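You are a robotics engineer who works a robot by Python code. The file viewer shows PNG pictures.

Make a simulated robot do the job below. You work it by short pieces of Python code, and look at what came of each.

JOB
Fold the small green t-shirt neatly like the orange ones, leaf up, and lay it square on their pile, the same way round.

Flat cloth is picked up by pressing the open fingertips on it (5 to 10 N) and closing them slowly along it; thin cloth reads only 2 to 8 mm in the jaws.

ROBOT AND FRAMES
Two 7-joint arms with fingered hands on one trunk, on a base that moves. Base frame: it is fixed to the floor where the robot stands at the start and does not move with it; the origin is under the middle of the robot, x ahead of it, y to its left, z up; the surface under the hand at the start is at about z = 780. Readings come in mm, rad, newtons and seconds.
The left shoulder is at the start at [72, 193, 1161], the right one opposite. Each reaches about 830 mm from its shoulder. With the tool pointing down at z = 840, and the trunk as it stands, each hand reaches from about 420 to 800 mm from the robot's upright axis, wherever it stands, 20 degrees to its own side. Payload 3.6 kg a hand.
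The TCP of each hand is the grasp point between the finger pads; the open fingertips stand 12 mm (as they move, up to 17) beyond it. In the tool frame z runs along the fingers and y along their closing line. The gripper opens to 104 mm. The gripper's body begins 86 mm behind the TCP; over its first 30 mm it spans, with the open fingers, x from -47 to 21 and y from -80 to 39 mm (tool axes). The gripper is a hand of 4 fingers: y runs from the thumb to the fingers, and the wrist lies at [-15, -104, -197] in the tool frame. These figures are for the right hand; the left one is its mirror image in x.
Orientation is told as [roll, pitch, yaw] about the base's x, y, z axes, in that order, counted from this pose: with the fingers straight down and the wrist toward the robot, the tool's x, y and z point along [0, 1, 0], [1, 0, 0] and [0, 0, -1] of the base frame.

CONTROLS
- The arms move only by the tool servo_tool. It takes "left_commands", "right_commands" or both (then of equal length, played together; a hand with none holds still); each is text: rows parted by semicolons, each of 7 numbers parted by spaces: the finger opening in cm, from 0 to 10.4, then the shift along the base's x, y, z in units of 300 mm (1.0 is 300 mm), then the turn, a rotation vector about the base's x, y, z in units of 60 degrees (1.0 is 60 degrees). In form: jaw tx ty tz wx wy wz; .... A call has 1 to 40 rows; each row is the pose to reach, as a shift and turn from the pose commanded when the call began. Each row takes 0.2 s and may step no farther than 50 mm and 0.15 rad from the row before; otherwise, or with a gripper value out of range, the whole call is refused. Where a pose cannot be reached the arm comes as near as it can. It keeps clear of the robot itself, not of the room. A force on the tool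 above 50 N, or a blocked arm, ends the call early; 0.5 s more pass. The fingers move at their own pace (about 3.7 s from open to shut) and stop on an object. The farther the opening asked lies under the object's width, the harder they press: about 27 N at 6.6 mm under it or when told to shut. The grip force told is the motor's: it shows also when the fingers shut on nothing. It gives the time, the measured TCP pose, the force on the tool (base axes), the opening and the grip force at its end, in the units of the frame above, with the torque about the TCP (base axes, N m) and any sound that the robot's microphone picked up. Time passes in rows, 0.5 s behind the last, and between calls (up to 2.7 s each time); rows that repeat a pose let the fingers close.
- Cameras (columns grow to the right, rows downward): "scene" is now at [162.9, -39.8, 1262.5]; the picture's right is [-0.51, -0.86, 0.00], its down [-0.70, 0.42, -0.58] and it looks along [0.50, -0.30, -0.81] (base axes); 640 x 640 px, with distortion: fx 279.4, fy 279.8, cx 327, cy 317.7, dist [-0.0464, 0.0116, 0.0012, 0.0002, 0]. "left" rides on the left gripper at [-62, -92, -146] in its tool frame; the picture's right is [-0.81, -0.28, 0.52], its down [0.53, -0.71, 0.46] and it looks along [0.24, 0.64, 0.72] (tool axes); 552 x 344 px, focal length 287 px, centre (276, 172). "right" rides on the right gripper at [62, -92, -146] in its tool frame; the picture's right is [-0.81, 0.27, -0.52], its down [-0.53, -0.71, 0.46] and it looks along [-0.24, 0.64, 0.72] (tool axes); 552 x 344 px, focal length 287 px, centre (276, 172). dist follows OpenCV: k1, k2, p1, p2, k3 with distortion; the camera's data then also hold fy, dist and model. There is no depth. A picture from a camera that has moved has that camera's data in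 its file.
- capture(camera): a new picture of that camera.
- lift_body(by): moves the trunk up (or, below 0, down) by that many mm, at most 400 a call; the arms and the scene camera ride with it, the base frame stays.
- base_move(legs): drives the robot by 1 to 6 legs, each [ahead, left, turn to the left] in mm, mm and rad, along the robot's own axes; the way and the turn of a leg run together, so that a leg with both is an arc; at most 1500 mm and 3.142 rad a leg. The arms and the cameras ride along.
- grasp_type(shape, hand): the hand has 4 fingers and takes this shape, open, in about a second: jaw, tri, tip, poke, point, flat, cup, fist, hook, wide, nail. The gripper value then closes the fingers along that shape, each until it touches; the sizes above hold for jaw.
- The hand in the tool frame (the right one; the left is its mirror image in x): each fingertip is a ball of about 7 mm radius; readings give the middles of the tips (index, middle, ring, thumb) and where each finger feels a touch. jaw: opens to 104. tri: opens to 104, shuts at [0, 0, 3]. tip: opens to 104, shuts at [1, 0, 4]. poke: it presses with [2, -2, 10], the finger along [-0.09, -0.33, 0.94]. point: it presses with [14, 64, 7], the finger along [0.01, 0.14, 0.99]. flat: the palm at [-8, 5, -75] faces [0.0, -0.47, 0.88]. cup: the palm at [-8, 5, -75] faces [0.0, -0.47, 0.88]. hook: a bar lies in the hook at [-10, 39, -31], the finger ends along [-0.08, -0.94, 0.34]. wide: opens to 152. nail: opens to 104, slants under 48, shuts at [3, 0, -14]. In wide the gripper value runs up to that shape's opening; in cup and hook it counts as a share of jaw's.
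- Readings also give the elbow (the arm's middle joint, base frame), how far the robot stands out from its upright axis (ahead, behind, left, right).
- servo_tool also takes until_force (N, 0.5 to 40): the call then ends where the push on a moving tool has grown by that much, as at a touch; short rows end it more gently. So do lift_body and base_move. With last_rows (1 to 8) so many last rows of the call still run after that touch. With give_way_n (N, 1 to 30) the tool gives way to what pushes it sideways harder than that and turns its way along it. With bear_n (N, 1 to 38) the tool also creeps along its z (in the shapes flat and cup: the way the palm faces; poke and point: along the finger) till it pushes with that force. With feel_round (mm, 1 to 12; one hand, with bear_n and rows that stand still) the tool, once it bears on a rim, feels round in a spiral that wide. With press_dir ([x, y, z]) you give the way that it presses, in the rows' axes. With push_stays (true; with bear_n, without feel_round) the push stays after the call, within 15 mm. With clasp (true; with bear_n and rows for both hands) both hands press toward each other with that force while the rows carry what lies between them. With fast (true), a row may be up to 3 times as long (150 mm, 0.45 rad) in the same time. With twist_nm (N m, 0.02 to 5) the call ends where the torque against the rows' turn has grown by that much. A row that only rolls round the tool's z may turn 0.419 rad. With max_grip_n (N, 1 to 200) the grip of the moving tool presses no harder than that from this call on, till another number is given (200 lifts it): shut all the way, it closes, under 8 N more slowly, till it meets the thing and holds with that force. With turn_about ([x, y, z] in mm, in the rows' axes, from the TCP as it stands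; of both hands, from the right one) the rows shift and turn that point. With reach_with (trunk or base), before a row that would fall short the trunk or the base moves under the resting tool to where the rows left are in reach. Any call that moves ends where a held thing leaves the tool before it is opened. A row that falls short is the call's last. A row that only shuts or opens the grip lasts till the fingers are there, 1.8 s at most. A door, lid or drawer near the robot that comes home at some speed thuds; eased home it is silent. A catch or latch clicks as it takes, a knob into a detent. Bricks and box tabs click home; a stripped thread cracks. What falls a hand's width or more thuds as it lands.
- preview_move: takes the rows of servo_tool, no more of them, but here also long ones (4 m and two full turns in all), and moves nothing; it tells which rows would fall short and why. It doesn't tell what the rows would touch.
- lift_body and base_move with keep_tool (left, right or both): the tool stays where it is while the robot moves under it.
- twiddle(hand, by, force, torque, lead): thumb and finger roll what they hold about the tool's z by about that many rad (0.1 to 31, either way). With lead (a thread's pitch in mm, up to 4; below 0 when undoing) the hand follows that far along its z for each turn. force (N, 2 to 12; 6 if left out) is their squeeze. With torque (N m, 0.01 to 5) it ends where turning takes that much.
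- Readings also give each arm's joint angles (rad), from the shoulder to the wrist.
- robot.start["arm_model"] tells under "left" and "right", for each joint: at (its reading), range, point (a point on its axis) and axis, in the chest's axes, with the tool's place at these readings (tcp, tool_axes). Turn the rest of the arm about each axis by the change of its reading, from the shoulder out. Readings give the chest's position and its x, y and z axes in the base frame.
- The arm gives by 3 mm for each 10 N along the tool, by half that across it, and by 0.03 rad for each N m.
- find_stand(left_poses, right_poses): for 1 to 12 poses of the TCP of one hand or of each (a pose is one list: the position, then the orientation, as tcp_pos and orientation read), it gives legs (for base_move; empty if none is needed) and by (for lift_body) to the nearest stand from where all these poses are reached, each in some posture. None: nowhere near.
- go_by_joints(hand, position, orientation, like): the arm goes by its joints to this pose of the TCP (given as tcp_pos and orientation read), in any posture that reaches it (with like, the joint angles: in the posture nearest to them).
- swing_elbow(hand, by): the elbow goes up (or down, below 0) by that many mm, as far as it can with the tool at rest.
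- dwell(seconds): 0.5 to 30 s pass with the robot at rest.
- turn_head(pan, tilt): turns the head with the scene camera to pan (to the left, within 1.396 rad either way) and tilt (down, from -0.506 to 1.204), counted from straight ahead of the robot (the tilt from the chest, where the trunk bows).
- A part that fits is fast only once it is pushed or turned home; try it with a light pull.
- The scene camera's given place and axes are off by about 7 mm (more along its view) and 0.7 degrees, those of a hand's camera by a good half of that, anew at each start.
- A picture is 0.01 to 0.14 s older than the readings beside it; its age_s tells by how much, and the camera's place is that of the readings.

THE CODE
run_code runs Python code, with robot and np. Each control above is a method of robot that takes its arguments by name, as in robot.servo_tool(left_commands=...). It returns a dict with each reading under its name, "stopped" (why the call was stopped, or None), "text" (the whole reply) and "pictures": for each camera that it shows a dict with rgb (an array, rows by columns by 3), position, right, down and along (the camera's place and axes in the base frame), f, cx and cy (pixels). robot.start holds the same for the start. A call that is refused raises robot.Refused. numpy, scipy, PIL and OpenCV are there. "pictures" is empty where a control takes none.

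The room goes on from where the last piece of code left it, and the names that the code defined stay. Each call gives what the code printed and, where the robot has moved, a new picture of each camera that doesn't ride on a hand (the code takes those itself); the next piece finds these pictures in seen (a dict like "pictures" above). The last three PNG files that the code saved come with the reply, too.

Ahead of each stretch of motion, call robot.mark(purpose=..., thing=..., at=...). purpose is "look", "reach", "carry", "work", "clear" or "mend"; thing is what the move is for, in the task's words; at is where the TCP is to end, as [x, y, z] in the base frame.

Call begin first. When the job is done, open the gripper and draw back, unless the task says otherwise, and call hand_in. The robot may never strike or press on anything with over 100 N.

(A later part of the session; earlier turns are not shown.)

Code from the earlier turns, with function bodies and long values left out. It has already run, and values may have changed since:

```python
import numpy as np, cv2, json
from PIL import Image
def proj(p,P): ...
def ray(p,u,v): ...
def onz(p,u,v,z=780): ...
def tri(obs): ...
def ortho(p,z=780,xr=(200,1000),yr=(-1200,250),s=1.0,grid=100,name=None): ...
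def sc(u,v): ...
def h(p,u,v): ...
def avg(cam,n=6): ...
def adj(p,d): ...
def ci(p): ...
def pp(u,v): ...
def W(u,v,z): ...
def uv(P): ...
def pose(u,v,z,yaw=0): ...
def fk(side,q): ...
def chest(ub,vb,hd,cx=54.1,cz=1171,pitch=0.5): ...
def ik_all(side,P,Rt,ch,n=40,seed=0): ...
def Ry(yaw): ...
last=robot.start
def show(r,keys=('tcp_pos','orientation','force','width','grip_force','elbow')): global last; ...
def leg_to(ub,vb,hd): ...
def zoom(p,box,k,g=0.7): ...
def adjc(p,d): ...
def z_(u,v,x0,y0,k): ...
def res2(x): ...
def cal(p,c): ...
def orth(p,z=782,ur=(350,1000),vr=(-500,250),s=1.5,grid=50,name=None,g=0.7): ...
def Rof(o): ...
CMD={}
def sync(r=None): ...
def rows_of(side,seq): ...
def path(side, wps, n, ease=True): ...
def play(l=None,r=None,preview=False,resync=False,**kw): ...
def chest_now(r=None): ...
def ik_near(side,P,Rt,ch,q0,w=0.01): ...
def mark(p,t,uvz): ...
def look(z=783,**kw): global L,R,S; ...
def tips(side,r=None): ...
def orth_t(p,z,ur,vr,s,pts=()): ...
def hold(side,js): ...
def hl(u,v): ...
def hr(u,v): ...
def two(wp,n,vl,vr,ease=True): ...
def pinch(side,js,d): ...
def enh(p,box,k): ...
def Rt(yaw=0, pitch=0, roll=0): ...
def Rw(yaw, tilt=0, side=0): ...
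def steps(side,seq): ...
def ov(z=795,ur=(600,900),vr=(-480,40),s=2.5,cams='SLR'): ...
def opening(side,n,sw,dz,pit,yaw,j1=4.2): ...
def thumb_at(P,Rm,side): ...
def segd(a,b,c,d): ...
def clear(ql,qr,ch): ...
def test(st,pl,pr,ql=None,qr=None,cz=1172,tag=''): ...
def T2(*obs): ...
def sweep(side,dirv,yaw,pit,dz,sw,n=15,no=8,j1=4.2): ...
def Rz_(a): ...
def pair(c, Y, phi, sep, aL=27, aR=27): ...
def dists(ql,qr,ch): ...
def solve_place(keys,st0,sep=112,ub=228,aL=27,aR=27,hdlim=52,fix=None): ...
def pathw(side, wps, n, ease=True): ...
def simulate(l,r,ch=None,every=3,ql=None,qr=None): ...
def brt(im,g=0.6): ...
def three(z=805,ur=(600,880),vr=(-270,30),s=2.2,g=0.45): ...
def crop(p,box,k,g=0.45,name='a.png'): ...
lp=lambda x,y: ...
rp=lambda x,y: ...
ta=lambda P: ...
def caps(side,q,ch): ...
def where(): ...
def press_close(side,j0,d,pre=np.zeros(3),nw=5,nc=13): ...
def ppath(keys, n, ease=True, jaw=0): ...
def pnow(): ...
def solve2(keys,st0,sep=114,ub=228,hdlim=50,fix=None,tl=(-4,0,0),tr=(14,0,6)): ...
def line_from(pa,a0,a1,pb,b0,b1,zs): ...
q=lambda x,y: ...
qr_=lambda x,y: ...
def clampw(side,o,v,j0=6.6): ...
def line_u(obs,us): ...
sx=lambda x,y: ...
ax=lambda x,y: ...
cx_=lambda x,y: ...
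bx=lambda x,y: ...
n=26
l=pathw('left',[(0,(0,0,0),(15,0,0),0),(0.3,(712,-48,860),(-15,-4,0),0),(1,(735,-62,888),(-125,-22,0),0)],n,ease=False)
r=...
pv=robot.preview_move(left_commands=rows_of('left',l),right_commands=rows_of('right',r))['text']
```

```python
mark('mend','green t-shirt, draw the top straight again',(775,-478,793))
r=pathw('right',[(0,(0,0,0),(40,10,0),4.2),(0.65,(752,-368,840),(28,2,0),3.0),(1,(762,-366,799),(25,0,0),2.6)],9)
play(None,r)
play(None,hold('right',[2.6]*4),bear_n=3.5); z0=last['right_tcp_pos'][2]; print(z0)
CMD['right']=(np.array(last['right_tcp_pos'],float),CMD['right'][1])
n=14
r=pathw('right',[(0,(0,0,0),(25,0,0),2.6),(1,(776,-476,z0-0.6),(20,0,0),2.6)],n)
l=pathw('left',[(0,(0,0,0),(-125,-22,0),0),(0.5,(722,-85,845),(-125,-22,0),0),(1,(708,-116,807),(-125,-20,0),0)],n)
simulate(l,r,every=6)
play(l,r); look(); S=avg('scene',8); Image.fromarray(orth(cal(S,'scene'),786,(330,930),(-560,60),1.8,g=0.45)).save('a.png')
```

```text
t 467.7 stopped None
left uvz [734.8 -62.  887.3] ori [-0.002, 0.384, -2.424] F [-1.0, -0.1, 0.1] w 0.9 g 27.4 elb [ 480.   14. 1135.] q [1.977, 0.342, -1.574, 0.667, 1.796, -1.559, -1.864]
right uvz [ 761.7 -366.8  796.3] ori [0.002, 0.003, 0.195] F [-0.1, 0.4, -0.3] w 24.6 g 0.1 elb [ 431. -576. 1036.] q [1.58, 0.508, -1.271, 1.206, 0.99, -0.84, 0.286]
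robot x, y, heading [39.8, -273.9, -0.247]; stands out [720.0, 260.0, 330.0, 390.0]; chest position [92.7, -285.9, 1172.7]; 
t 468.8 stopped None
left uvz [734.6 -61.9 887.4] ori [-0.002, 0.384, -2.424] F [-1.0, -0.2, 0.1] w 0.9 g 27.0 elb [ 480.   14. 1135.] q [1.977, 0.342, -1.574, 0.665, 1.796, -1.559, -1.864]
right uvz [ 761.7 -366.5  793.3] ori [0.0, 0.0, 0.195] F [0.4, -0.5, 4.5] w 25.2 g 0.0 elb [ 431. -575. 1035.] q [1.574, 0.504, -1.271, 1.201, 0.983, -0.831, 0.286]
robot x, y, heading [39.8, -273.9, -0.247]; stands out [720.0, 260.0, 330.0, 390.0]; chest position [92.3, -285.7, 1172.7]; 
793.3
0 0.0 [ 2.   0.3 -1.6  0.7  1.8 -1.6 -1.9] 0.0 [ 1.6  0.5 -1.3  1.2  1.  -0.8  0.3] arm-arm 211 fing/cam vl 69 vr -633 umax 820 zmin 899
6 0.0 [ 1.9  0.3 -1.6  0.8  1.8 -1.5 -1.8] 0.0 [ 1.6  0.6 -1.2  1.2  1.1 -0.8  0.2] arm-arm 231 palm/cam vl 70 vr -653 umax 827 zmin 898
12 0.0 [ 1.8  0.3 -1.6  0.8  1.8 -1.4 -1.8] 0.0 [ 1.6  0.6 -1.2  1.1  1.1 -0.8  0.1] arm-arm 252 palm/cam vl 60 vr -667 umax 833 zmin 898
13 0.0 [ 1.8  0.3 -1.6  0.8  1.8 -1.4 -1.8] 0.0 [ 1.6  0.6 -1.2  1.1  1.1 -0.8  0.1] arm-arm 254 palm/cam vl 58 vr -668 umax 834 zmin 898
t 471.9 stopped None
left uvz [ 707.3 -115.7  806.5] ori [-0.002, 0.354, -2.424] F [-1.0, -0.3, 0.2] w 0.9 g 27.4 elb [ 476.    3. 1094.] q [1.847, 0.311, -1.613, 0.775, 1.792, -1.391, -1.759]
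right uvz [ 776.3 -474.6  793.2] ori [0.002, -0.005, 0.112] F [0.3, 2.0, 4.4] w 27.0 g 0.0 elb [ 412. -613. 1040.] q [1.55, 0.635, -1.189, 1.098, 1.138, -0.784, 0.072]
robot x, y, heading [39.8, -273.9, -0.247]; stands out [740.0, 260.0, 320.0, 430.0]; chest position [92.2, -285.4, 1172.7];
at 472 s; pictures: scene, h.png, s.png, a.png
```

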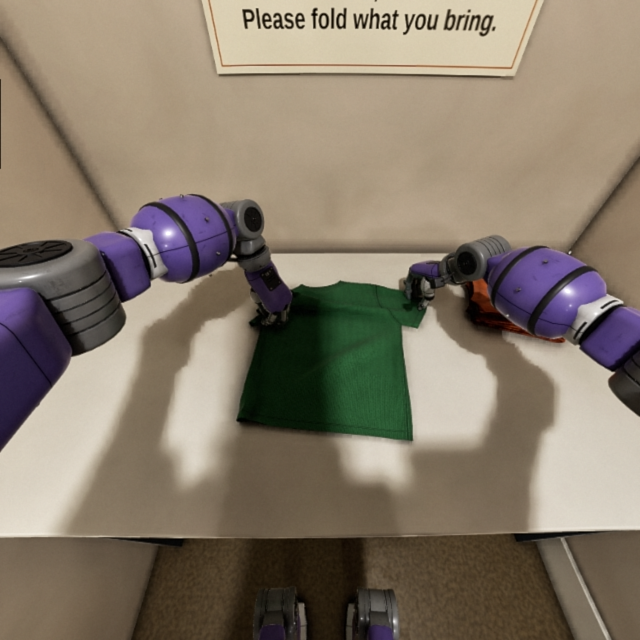

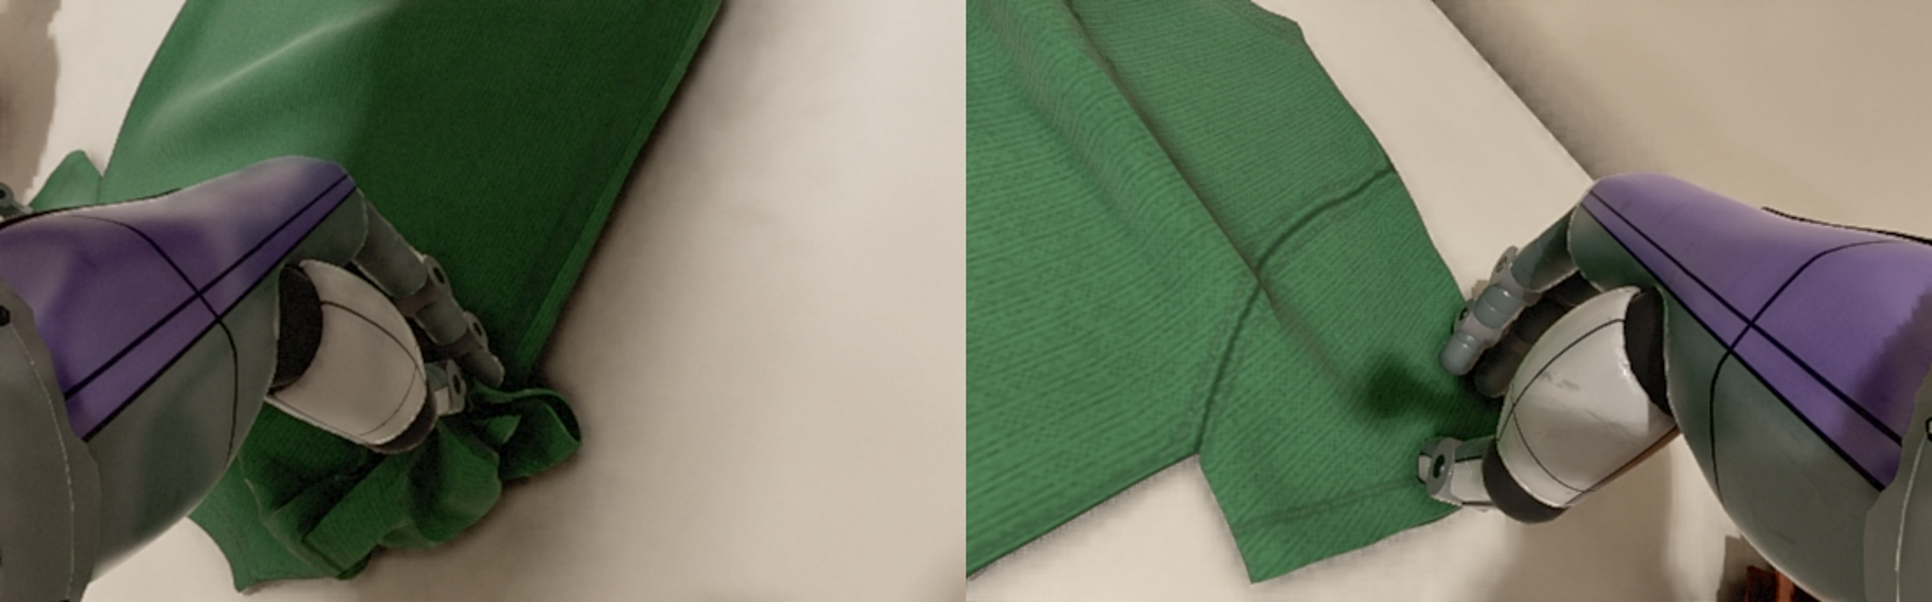

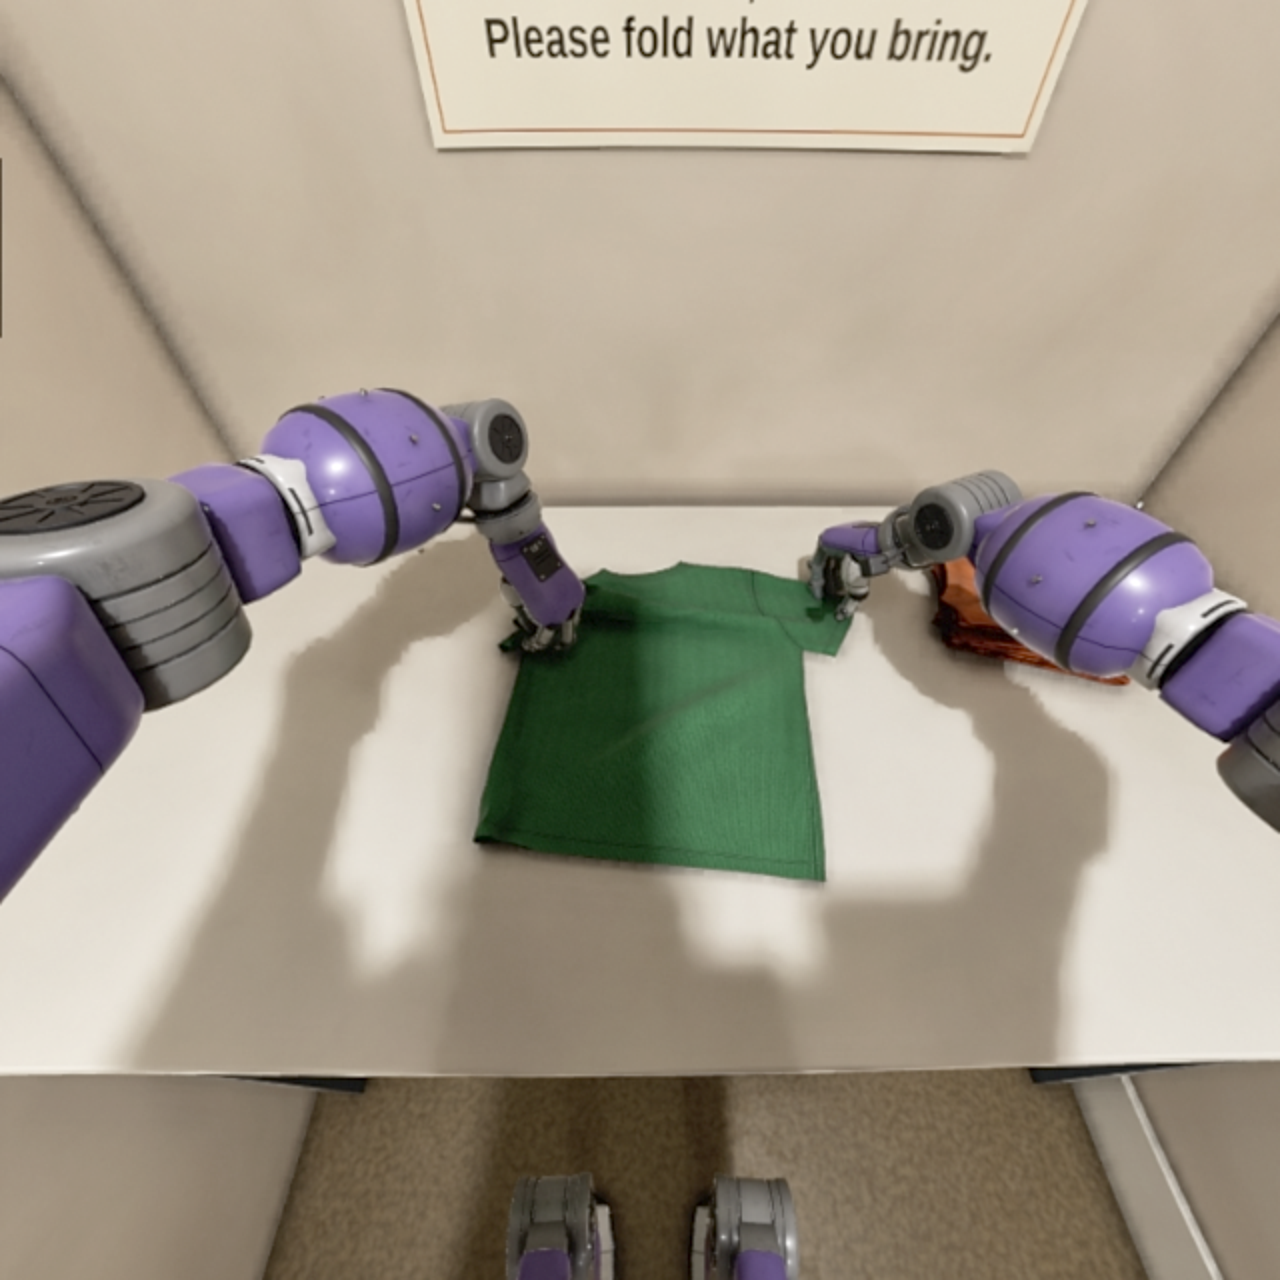

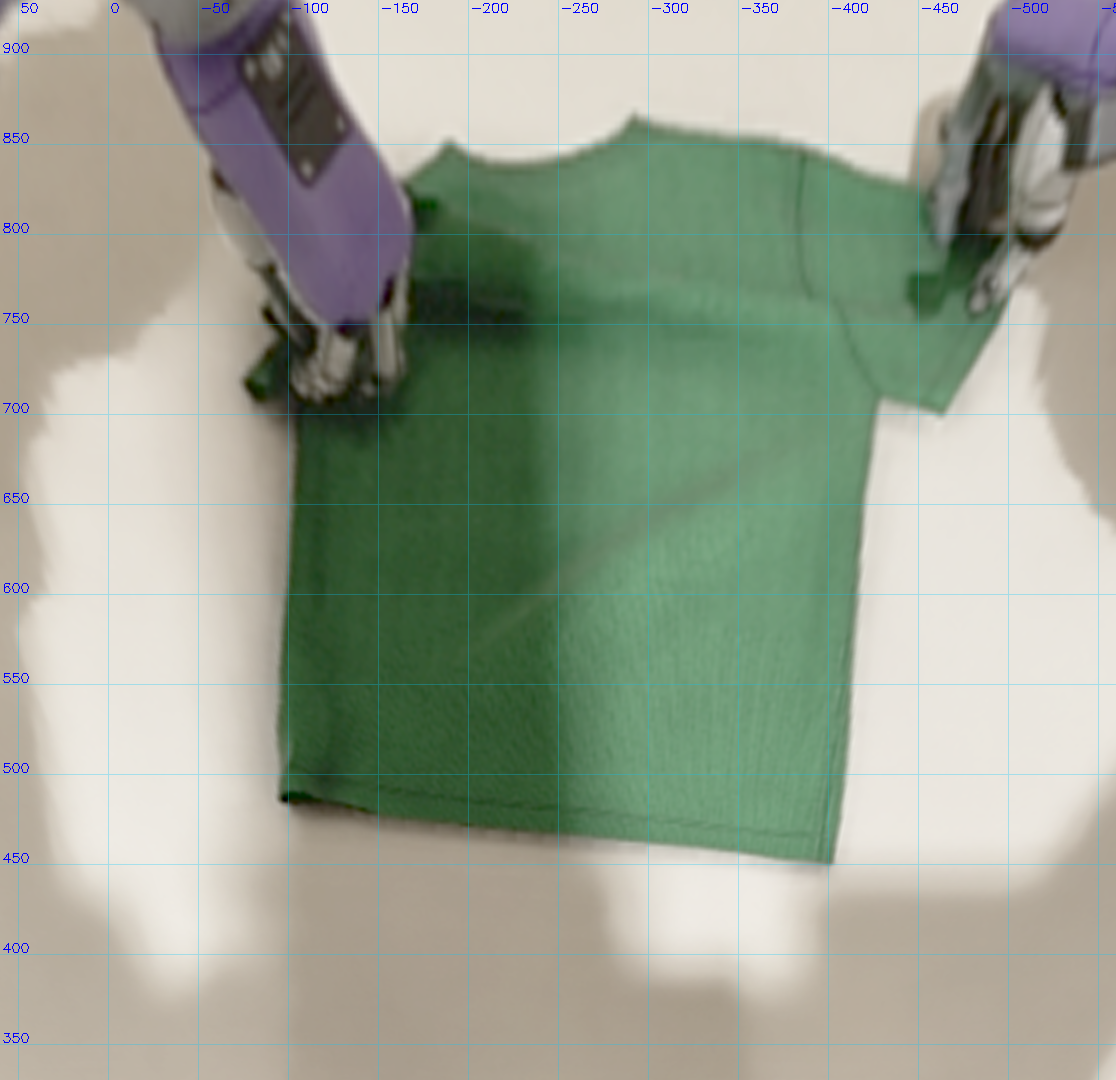

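```python
mark('mend','green t-shirt, let go of the bunched left sleeve',(735,-50,880))
l=pathw('left',[(0,(0,0,0),(-125,-20,0),0.5),(0.45,(721,-97,806),(-125,-10,0),4.4),(0.7,(738,-66,812),(-120,-8,0),4.4),(1,(715,-40,905),(-85,-5,0),4.4)],19,ease=False)
print(steps('left',l)); simulate(l,hold('right',[2.6]*len(l)),every=6)
play(l); look(); S=avg('scene',8); L=avg('left',6); three(795,(620,920),(-270,50),2.0)
```

```text
(np.float64(25.331887285834558), 0.15149220706292973)
0 0.0 [ 1.8  0.3 -1.6  0.7  1.8 -1.4 -1.8] 0.0 [ 1.6  0.6 -1.2  1.1  1.1 -0.8  0.1] arm-arm 256 palm/cam vl 54 vr -667 umax 834 zmin 898
6 0.031 [ 1.8  0.1 -1.5  0.2  1.9 -1.6 -2.1] 0.0 [ 1.6  0.6 -1.2  1.1  1.1 -0.8  0.1] arm-arm 278 palm/cam vl 10 vr -667 umax 834 zmin 898
12 0.186 [ 1.8  0.2 -1.5  0.2  1.9 -1.5 -2.1] 0.0 [ 1.6  0.6 -1.2  1.1  1.1 -0.8  0.1] arm-arm 289 upper/upper vl 49 vr -667 umax 834 zmin 898
18 0.278 [ 2.   0.2 -1.4  0.   2.  -1.6 -1.7] 0.0 [ 1.6  0.6 -1.2  1.1  1.1 -0.8  0.1] arm-arm 289 upper/upper vl 110 vr -667 umax 834 zmin 898
Traceback (most recent call last):
  File "code159", line 4, in <module>
    play(l); look(); S=avg('scene',8); L=avg('left',6); three(795,(620,920),(-270,50),2.0)
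    ~~~~^^^
  File "code8", line 26, in play
    res=robot.servo_tool(**a,**kw); show(res)
Refused: row 19 steps farther than a row can; nothing moved
at 472 s; pictures: scene
```

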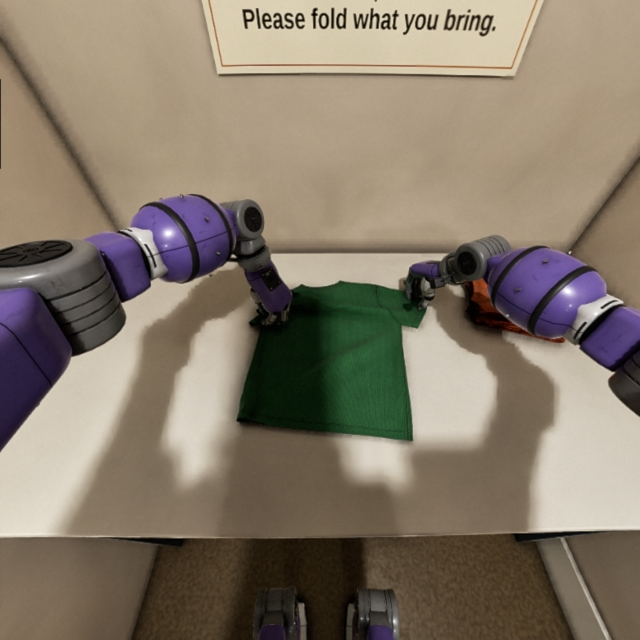

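```python
l=pathw('left',[(0,(0,0,0),(-125,-20,0),0.5),(0.42,(714,-96,806),(-108,-17,0),4.4),(0.66,(722,-58,808),(-92,-12,0),4.4),(1,(700,-40,905),(-55,0,0),4.4)],21,ease=False)
print(steps('left',l)); simulate(l,hold('right',[2.6]*len(l)),every=4)
pv=robot.preview_move(left_commands=rows_of('left',l))['text']; print(pv)
if pv.startswith('every'):
    play(l); look(); S=avg('scene',8); L=avg('left',6); three(795,(620,920),(-270,50),2.0)
```

```text
(np.float64(21.563592441360097), 0.11402117115528365)
0 0.0 [ 1.8  0.3 -1.6  0.8  1.8 -1.4 -1.7] 0.0 [ 1.6  0.6 -1.2  1.1  1.1 -0.8  0.1] arm-arm 254 palm/cam vl 59 vr -667 umax 834 zmin 898
4 0.0 [ 1.8  0.3 -1.6  0.7  1.8 -1.4 -1.7] 0.0 [ 1.6  0.6 -1.2  1.1  1.1 -0.8  0.1] arm-arm 263 palm/cam vl 64 vr -667 umax 834 zmin 898
8 0.0 [ 1.8  0.4 -1.6  0.7  1.8 -1.3 -1.6] 0.0 [ 1.6  0.6 -1.2  1.1  1.1 -0.8  0.1] arm-arm 279 palm/cam vl 74 vr -667 umax 834 zmin 898
12 0.0 [ 1.8  0.4 -1.5  0.7  1.9 -1.3 -1.5] 0.0 [ 1.6  0.6 -1.2  1.1  1.1 -0.8  0.1] arm-arm 289 upper/upper vl 94 vr -667 umax 834 zmin 898
16 0.0 [ 1.8  0.6 -1.5  0.9  1.9 -1.2 -1.2] 0.0 [ 1.6  0.6 -1.2  1.1  1.1 -0.8  0.1] arm-arm 289 upper/upper vl 151 vr -667 umax 834 zmin 898
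20 0.0 [ 1.9  0.9 -1.5  1.4  1.8 -0.9 -0.6] 0.0 [ 1.6  0.6 -1.2  1.1  1.1 -0.8  0.1] arm-arm 289 upper/upper vl 222 vr -667 umax 834 zmin 898
every row is in reach
left fingertips at the last pose, as now bent (base frame): [[666.0, -212.0, 901.0], [685.0, -217.0, 897.0], [697.0, -200.0, 903.0], [678.0, -209.0, 907.0]]
t 476.7 stopped None
left uvz [699.2 -39.4 904.6] ori [0.004, 0.005, -1.201] F [-0.7, -0.4, -0.4] w 40.9 g 0.0 elb [ 387.  167. 1133.] q [1.918, 0.923, -1.536, 1.424, 1.827, -0.908, -0.579]
right uvz [ 776.4 -475.   793.1] ori [0.002, -0.003, 0.11] F [-0.5, 1.3, 5.1] w 28.4 g 2.8 elb [ 412. -612. 1040.] q [1.55, 0.635, -1.19, 1.096, 1.138, -0.785, 0.07]
robot x, y, heading [39.8, -273.9, -0.247]; stands out [740.0, 260.0, 490.0, 430.0]; chest position [92.3, -285.6, 1172.9];
at 477 s; pictures: scene, s.png, a.png, h.png
```

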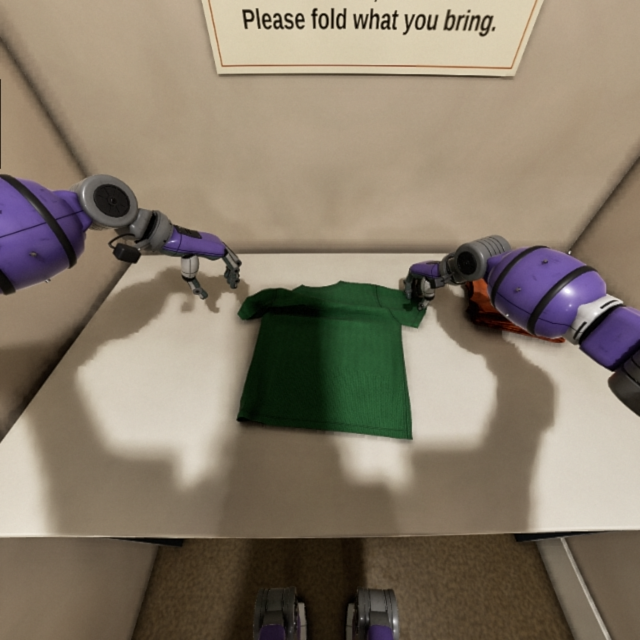

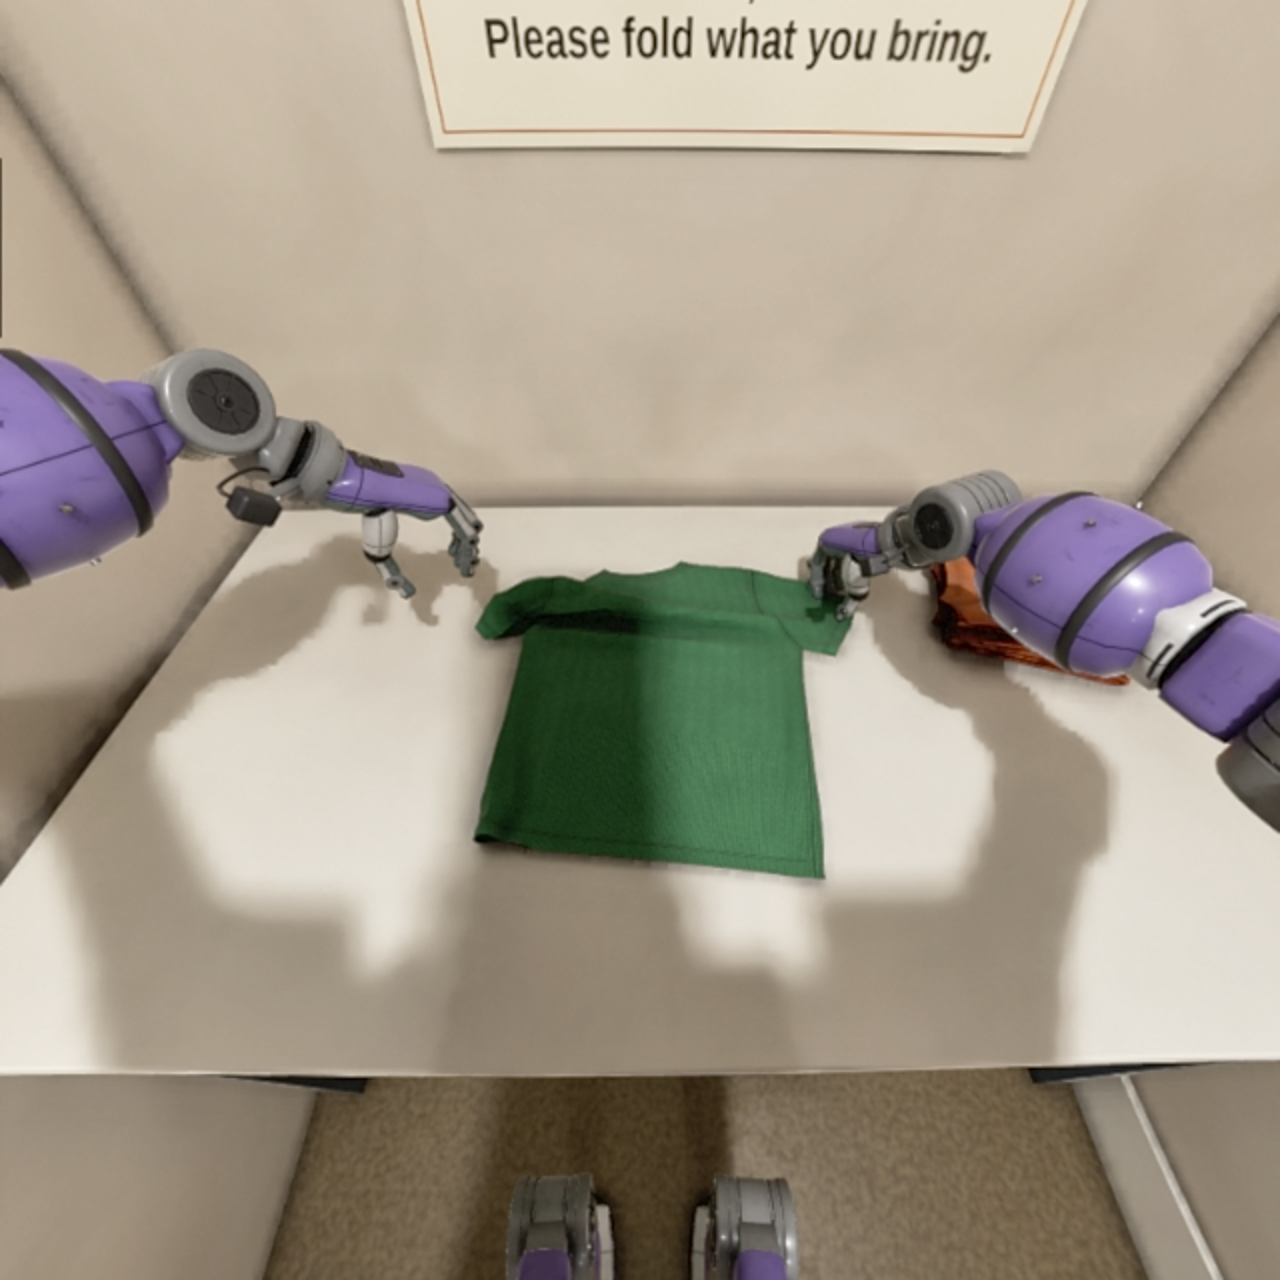

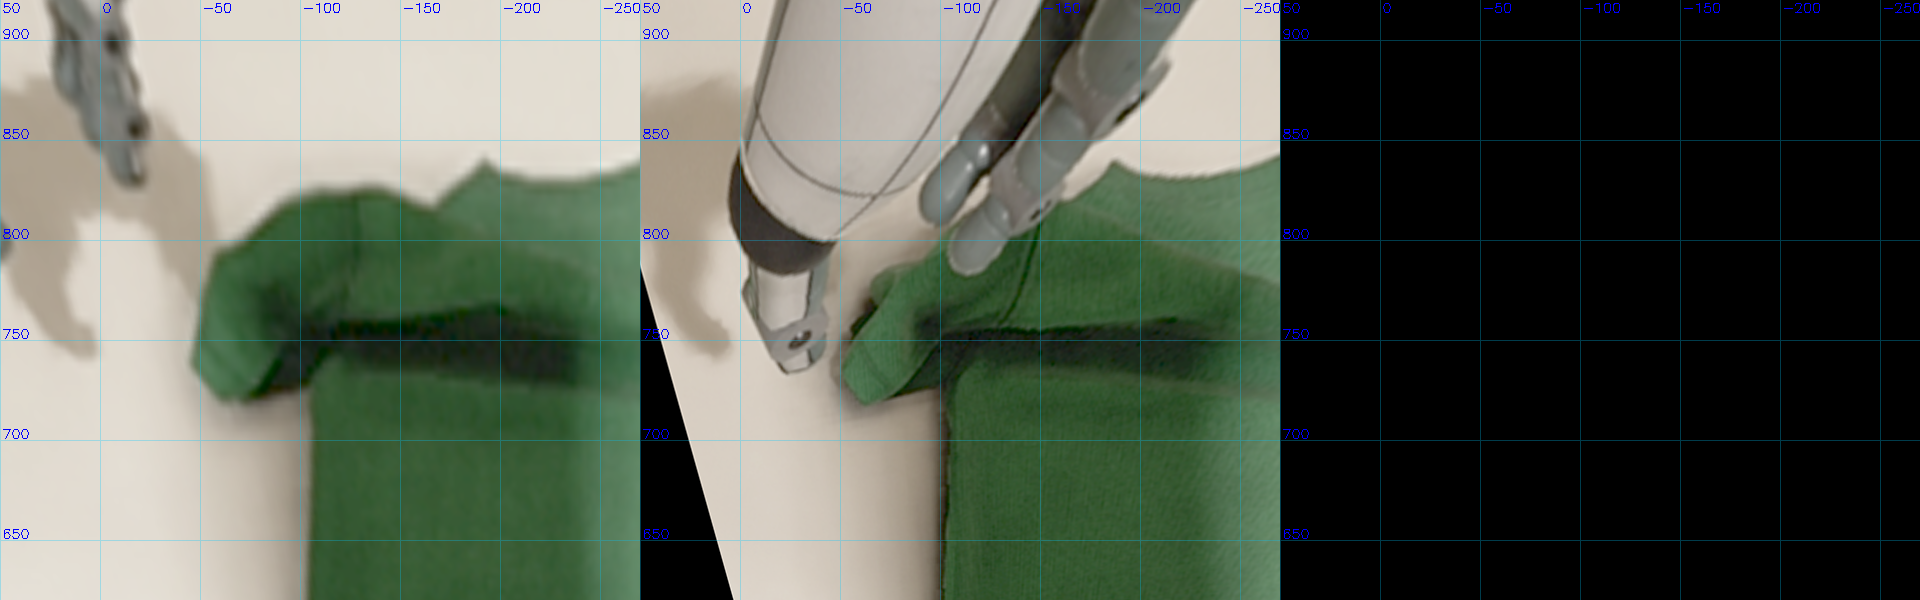

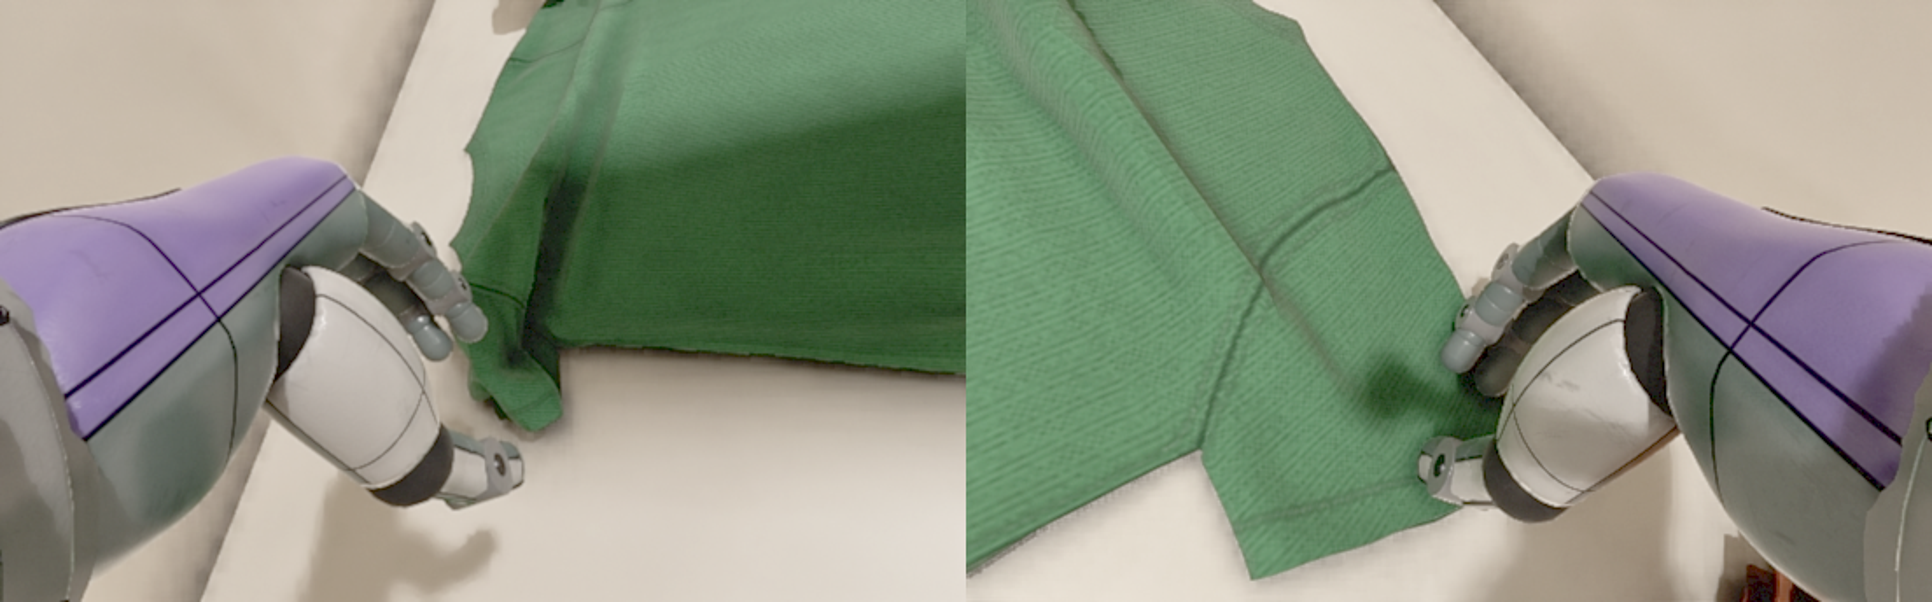

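```python
look()
where()
```

```text
base [ 104. -256.    0.] -0.3
at 477 s; pictures: h.png, s.png
```

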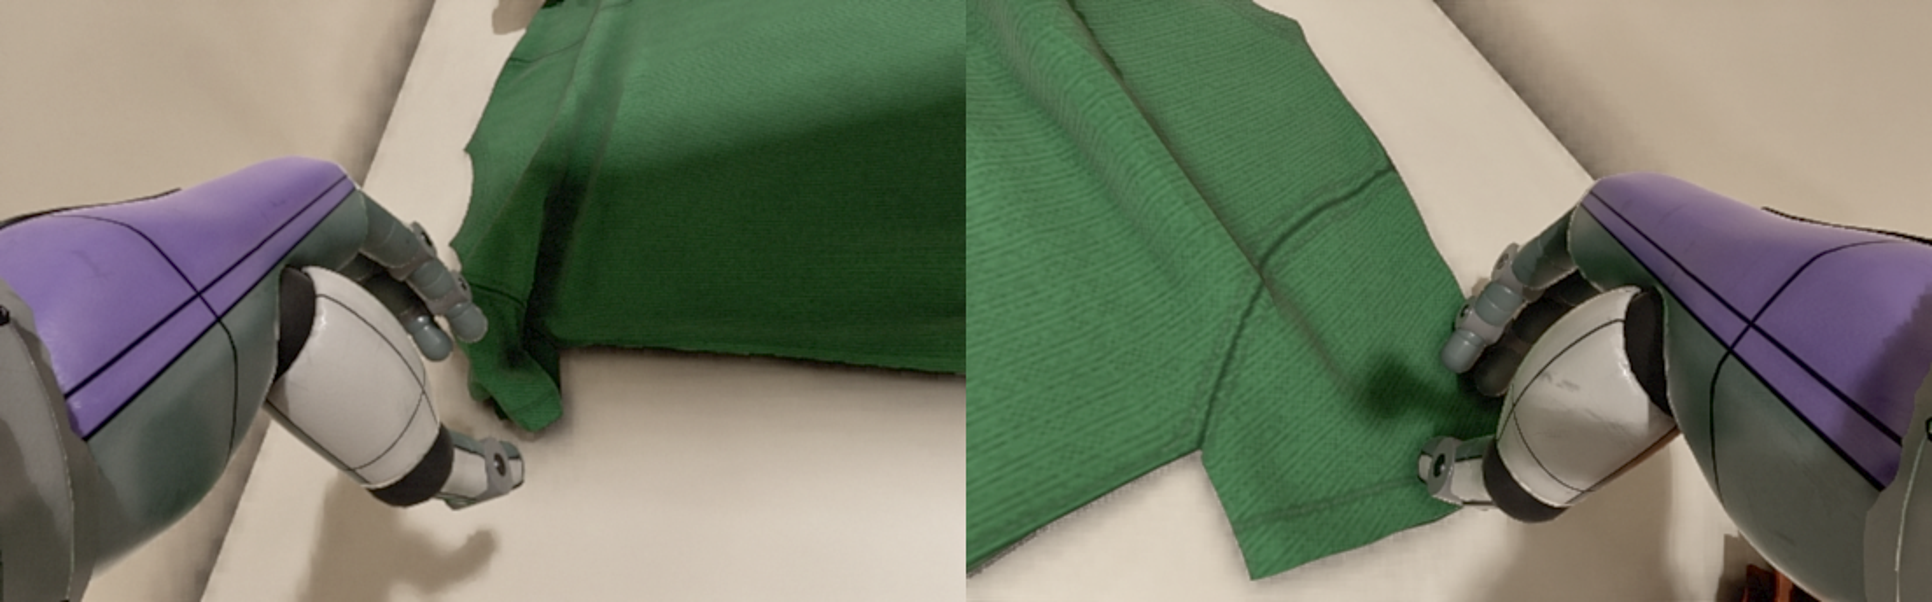

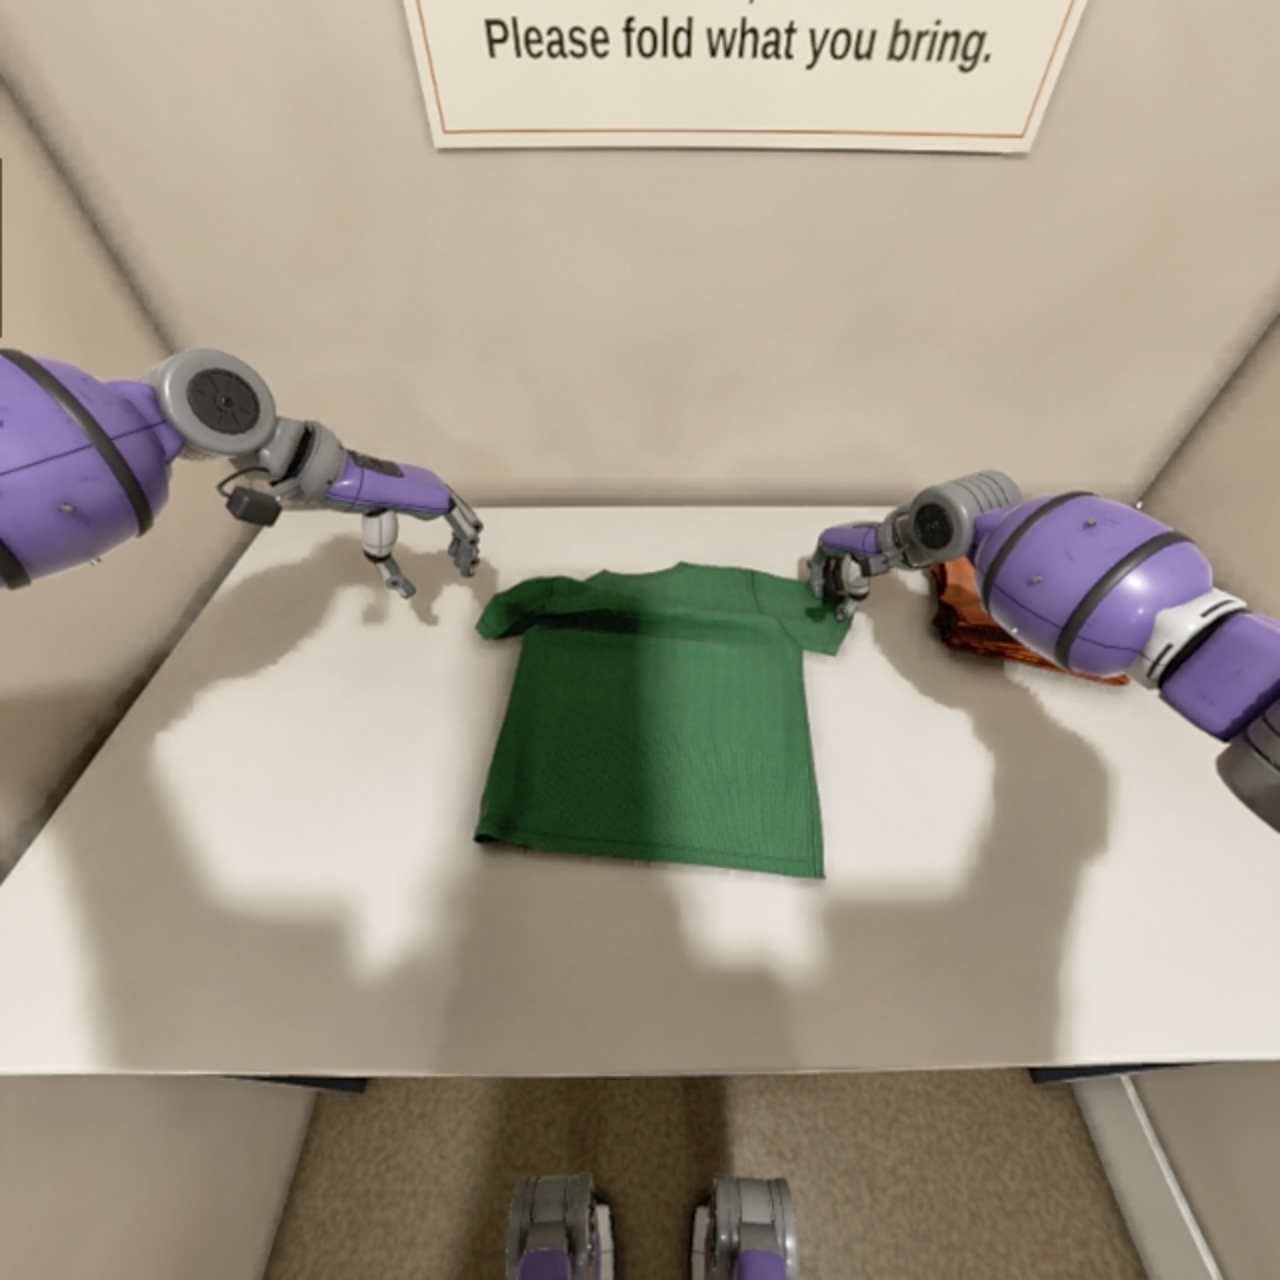

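```python
orth(cal(S,'scene'),785,(400,980),(-560,40),2,g=0.45,name='o.png')
three(790,(660,940),(-280,0),2.3)
crop(L,(240,60,400,290),5,name='c.png')
print(last['text'])
```

```text
time_s: 476.7
left_tcp_pos: [669.3, -206.2, 904.6]
left_orientation: [0.004, 0.005, -1.201]
left_force: [-0.7, -0.4, -0.4]
left_wrist_torque: [0.02, -0.1, 0.07]
left_width: 40.9
left_grip_force: 0.0
left_shape: jaw
left_fingertips: [[-5.0, 27.8, 3.4], [10.9, 29.4, 4.1], [28.4, 28.9, 0.7], [0.1, -29.4, 3.0]]
left_joint angles: [1.918, 0.923, -1.536, 1.424, 1.827, -0.908, -0.579]
left_elbow: [415.9, 69.0, 1133.0]
right_tcp_pos: [639.6, -647.5, 793.1]
right_orientation: [0.002, -0.003, 0.11]
right_force: [-0.5, 1.3, 5.1]
right_wrist_torque: [-0.07, -0.01, -0.02]
right_width: 28.4
right_grip_force: 2.8
right_shape: jaw
right_fingertips: [[5.9, 21.1, 2.6], [-10.6, 19.9, 3.8], [-27.3, 20.8, 0.2], [-0.2, -21.0, 3.2]]
right_joint angles: [1.55, 0.635, -1.19, 1.096, 1.138, -0.785, 0.07]
right_elbow: [253.0, -693.0, 1040.0]
left joints allow a turn about the tool's z of: [1.047, -3.316]
trunk travel left (down, up): [-397.0, 139.0]
robot x, y, heading: [39.8, -273.9, -0.247]
stands out: [740.0, 260.0, 490.0, 430.0]
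chest position: [92.3, -285.6, 1172.9]
chest axes: [[0.8521, -0.2153, -0.477], [0.2449, 0.9696, -0.0001], [0.4625, -0.1167, 0.8789]]
head pan, tilt: [0.0, 0.848]
at 477 s; pictures: a.png, h.png, c.png
```

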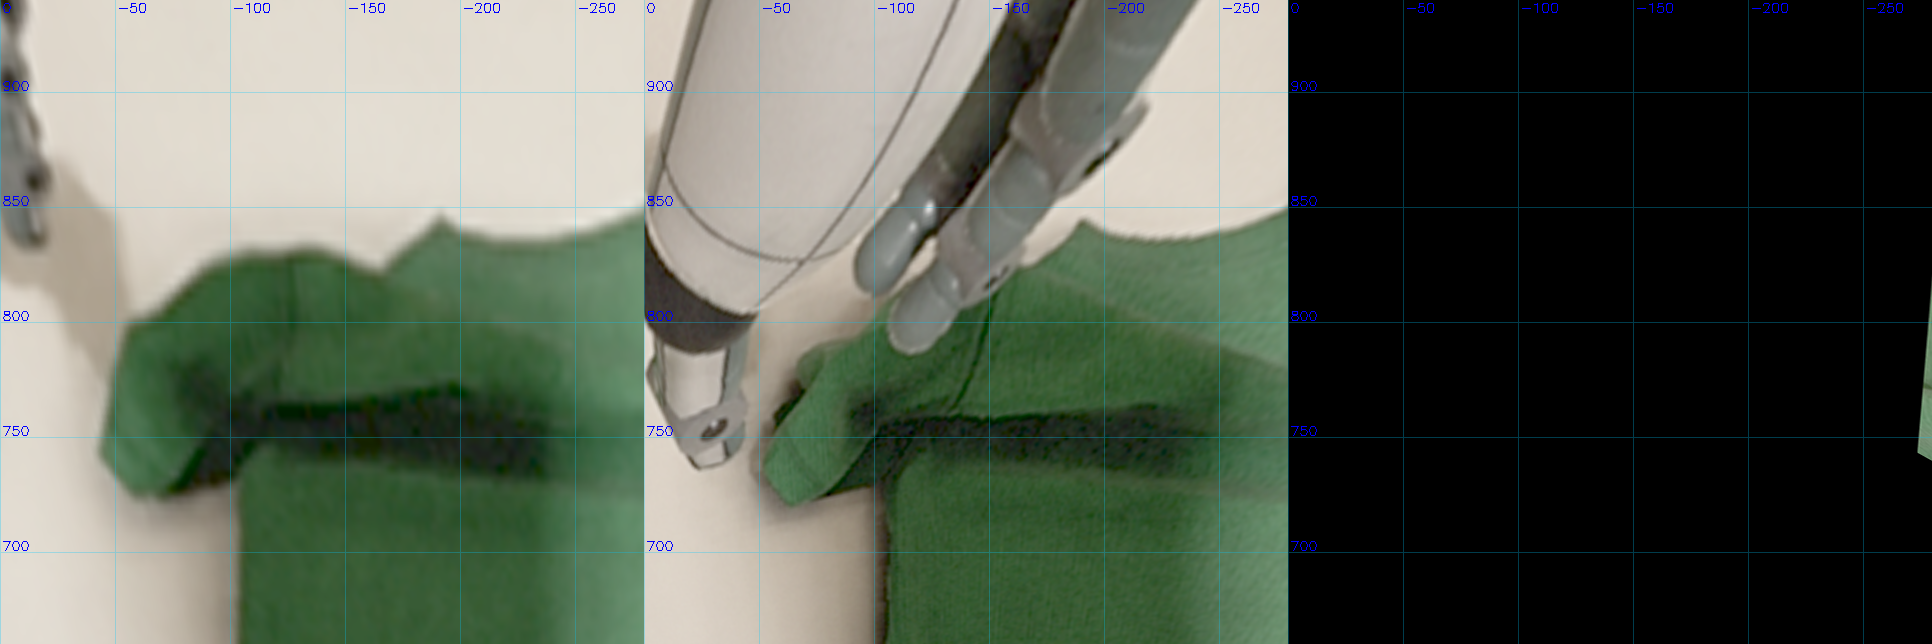

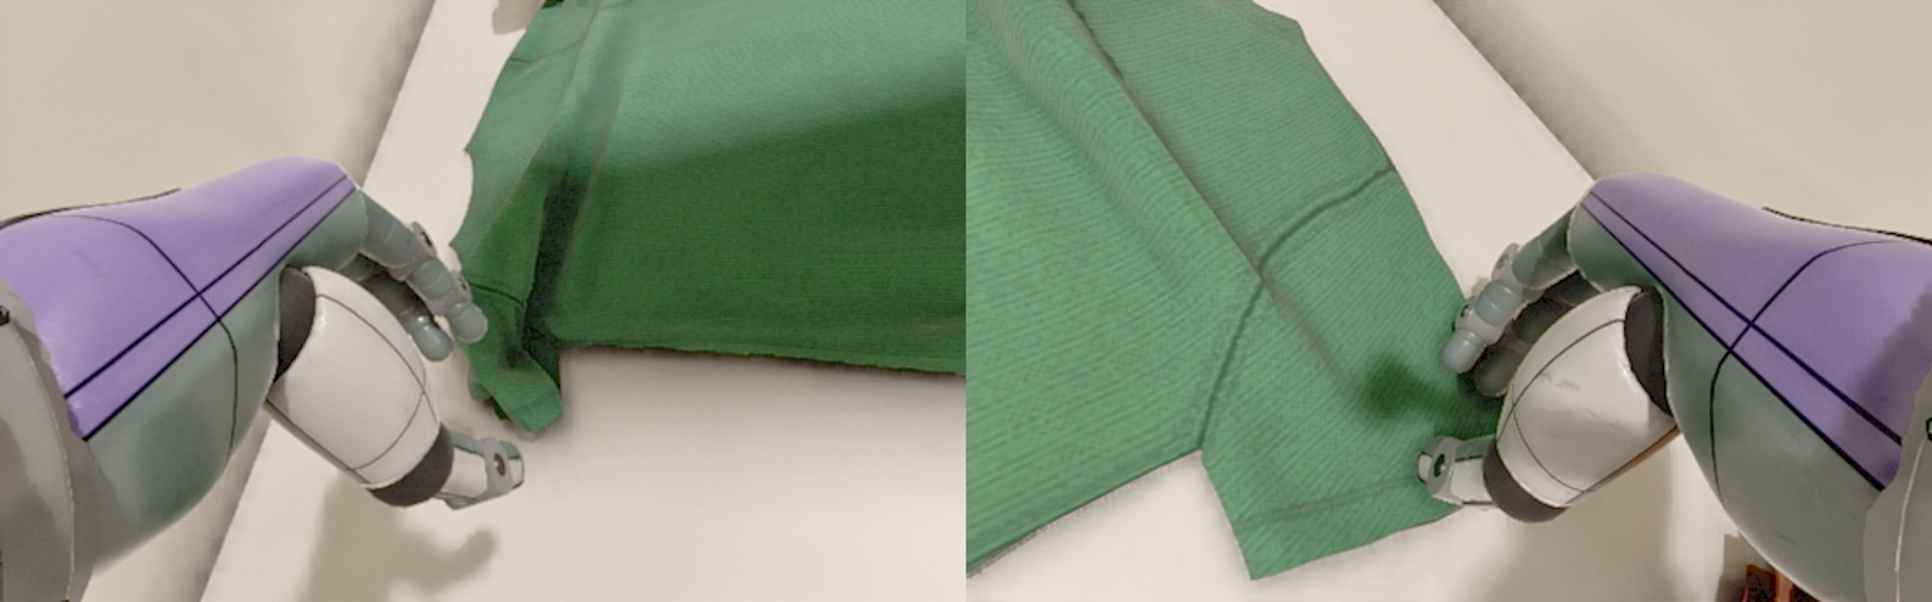

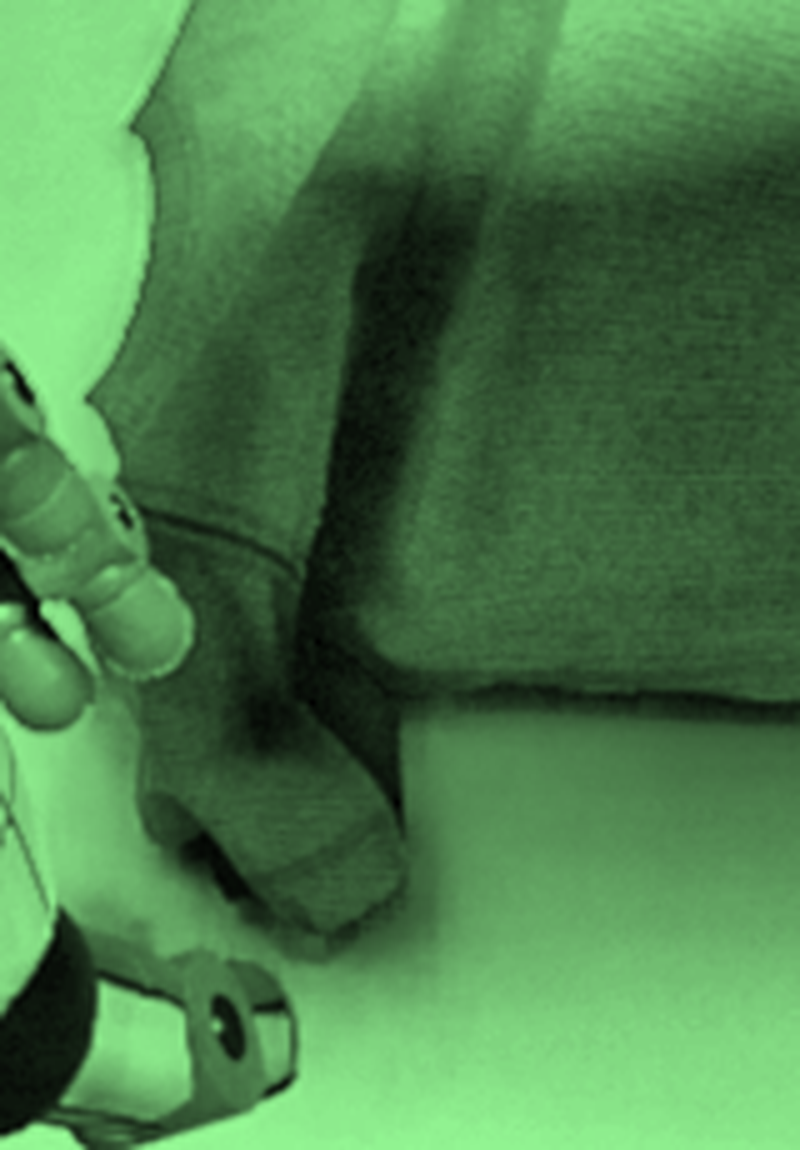

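View /home/user/o.png

```text
The path /home/user/o.png does not exist. Please provide a valid path.
```

```python
orth(cal(S,'scene'),785,(400,980),(-560,40),2,g=0.45,name='o.png')
```

```text
at 477 s; pictures: o.png
```

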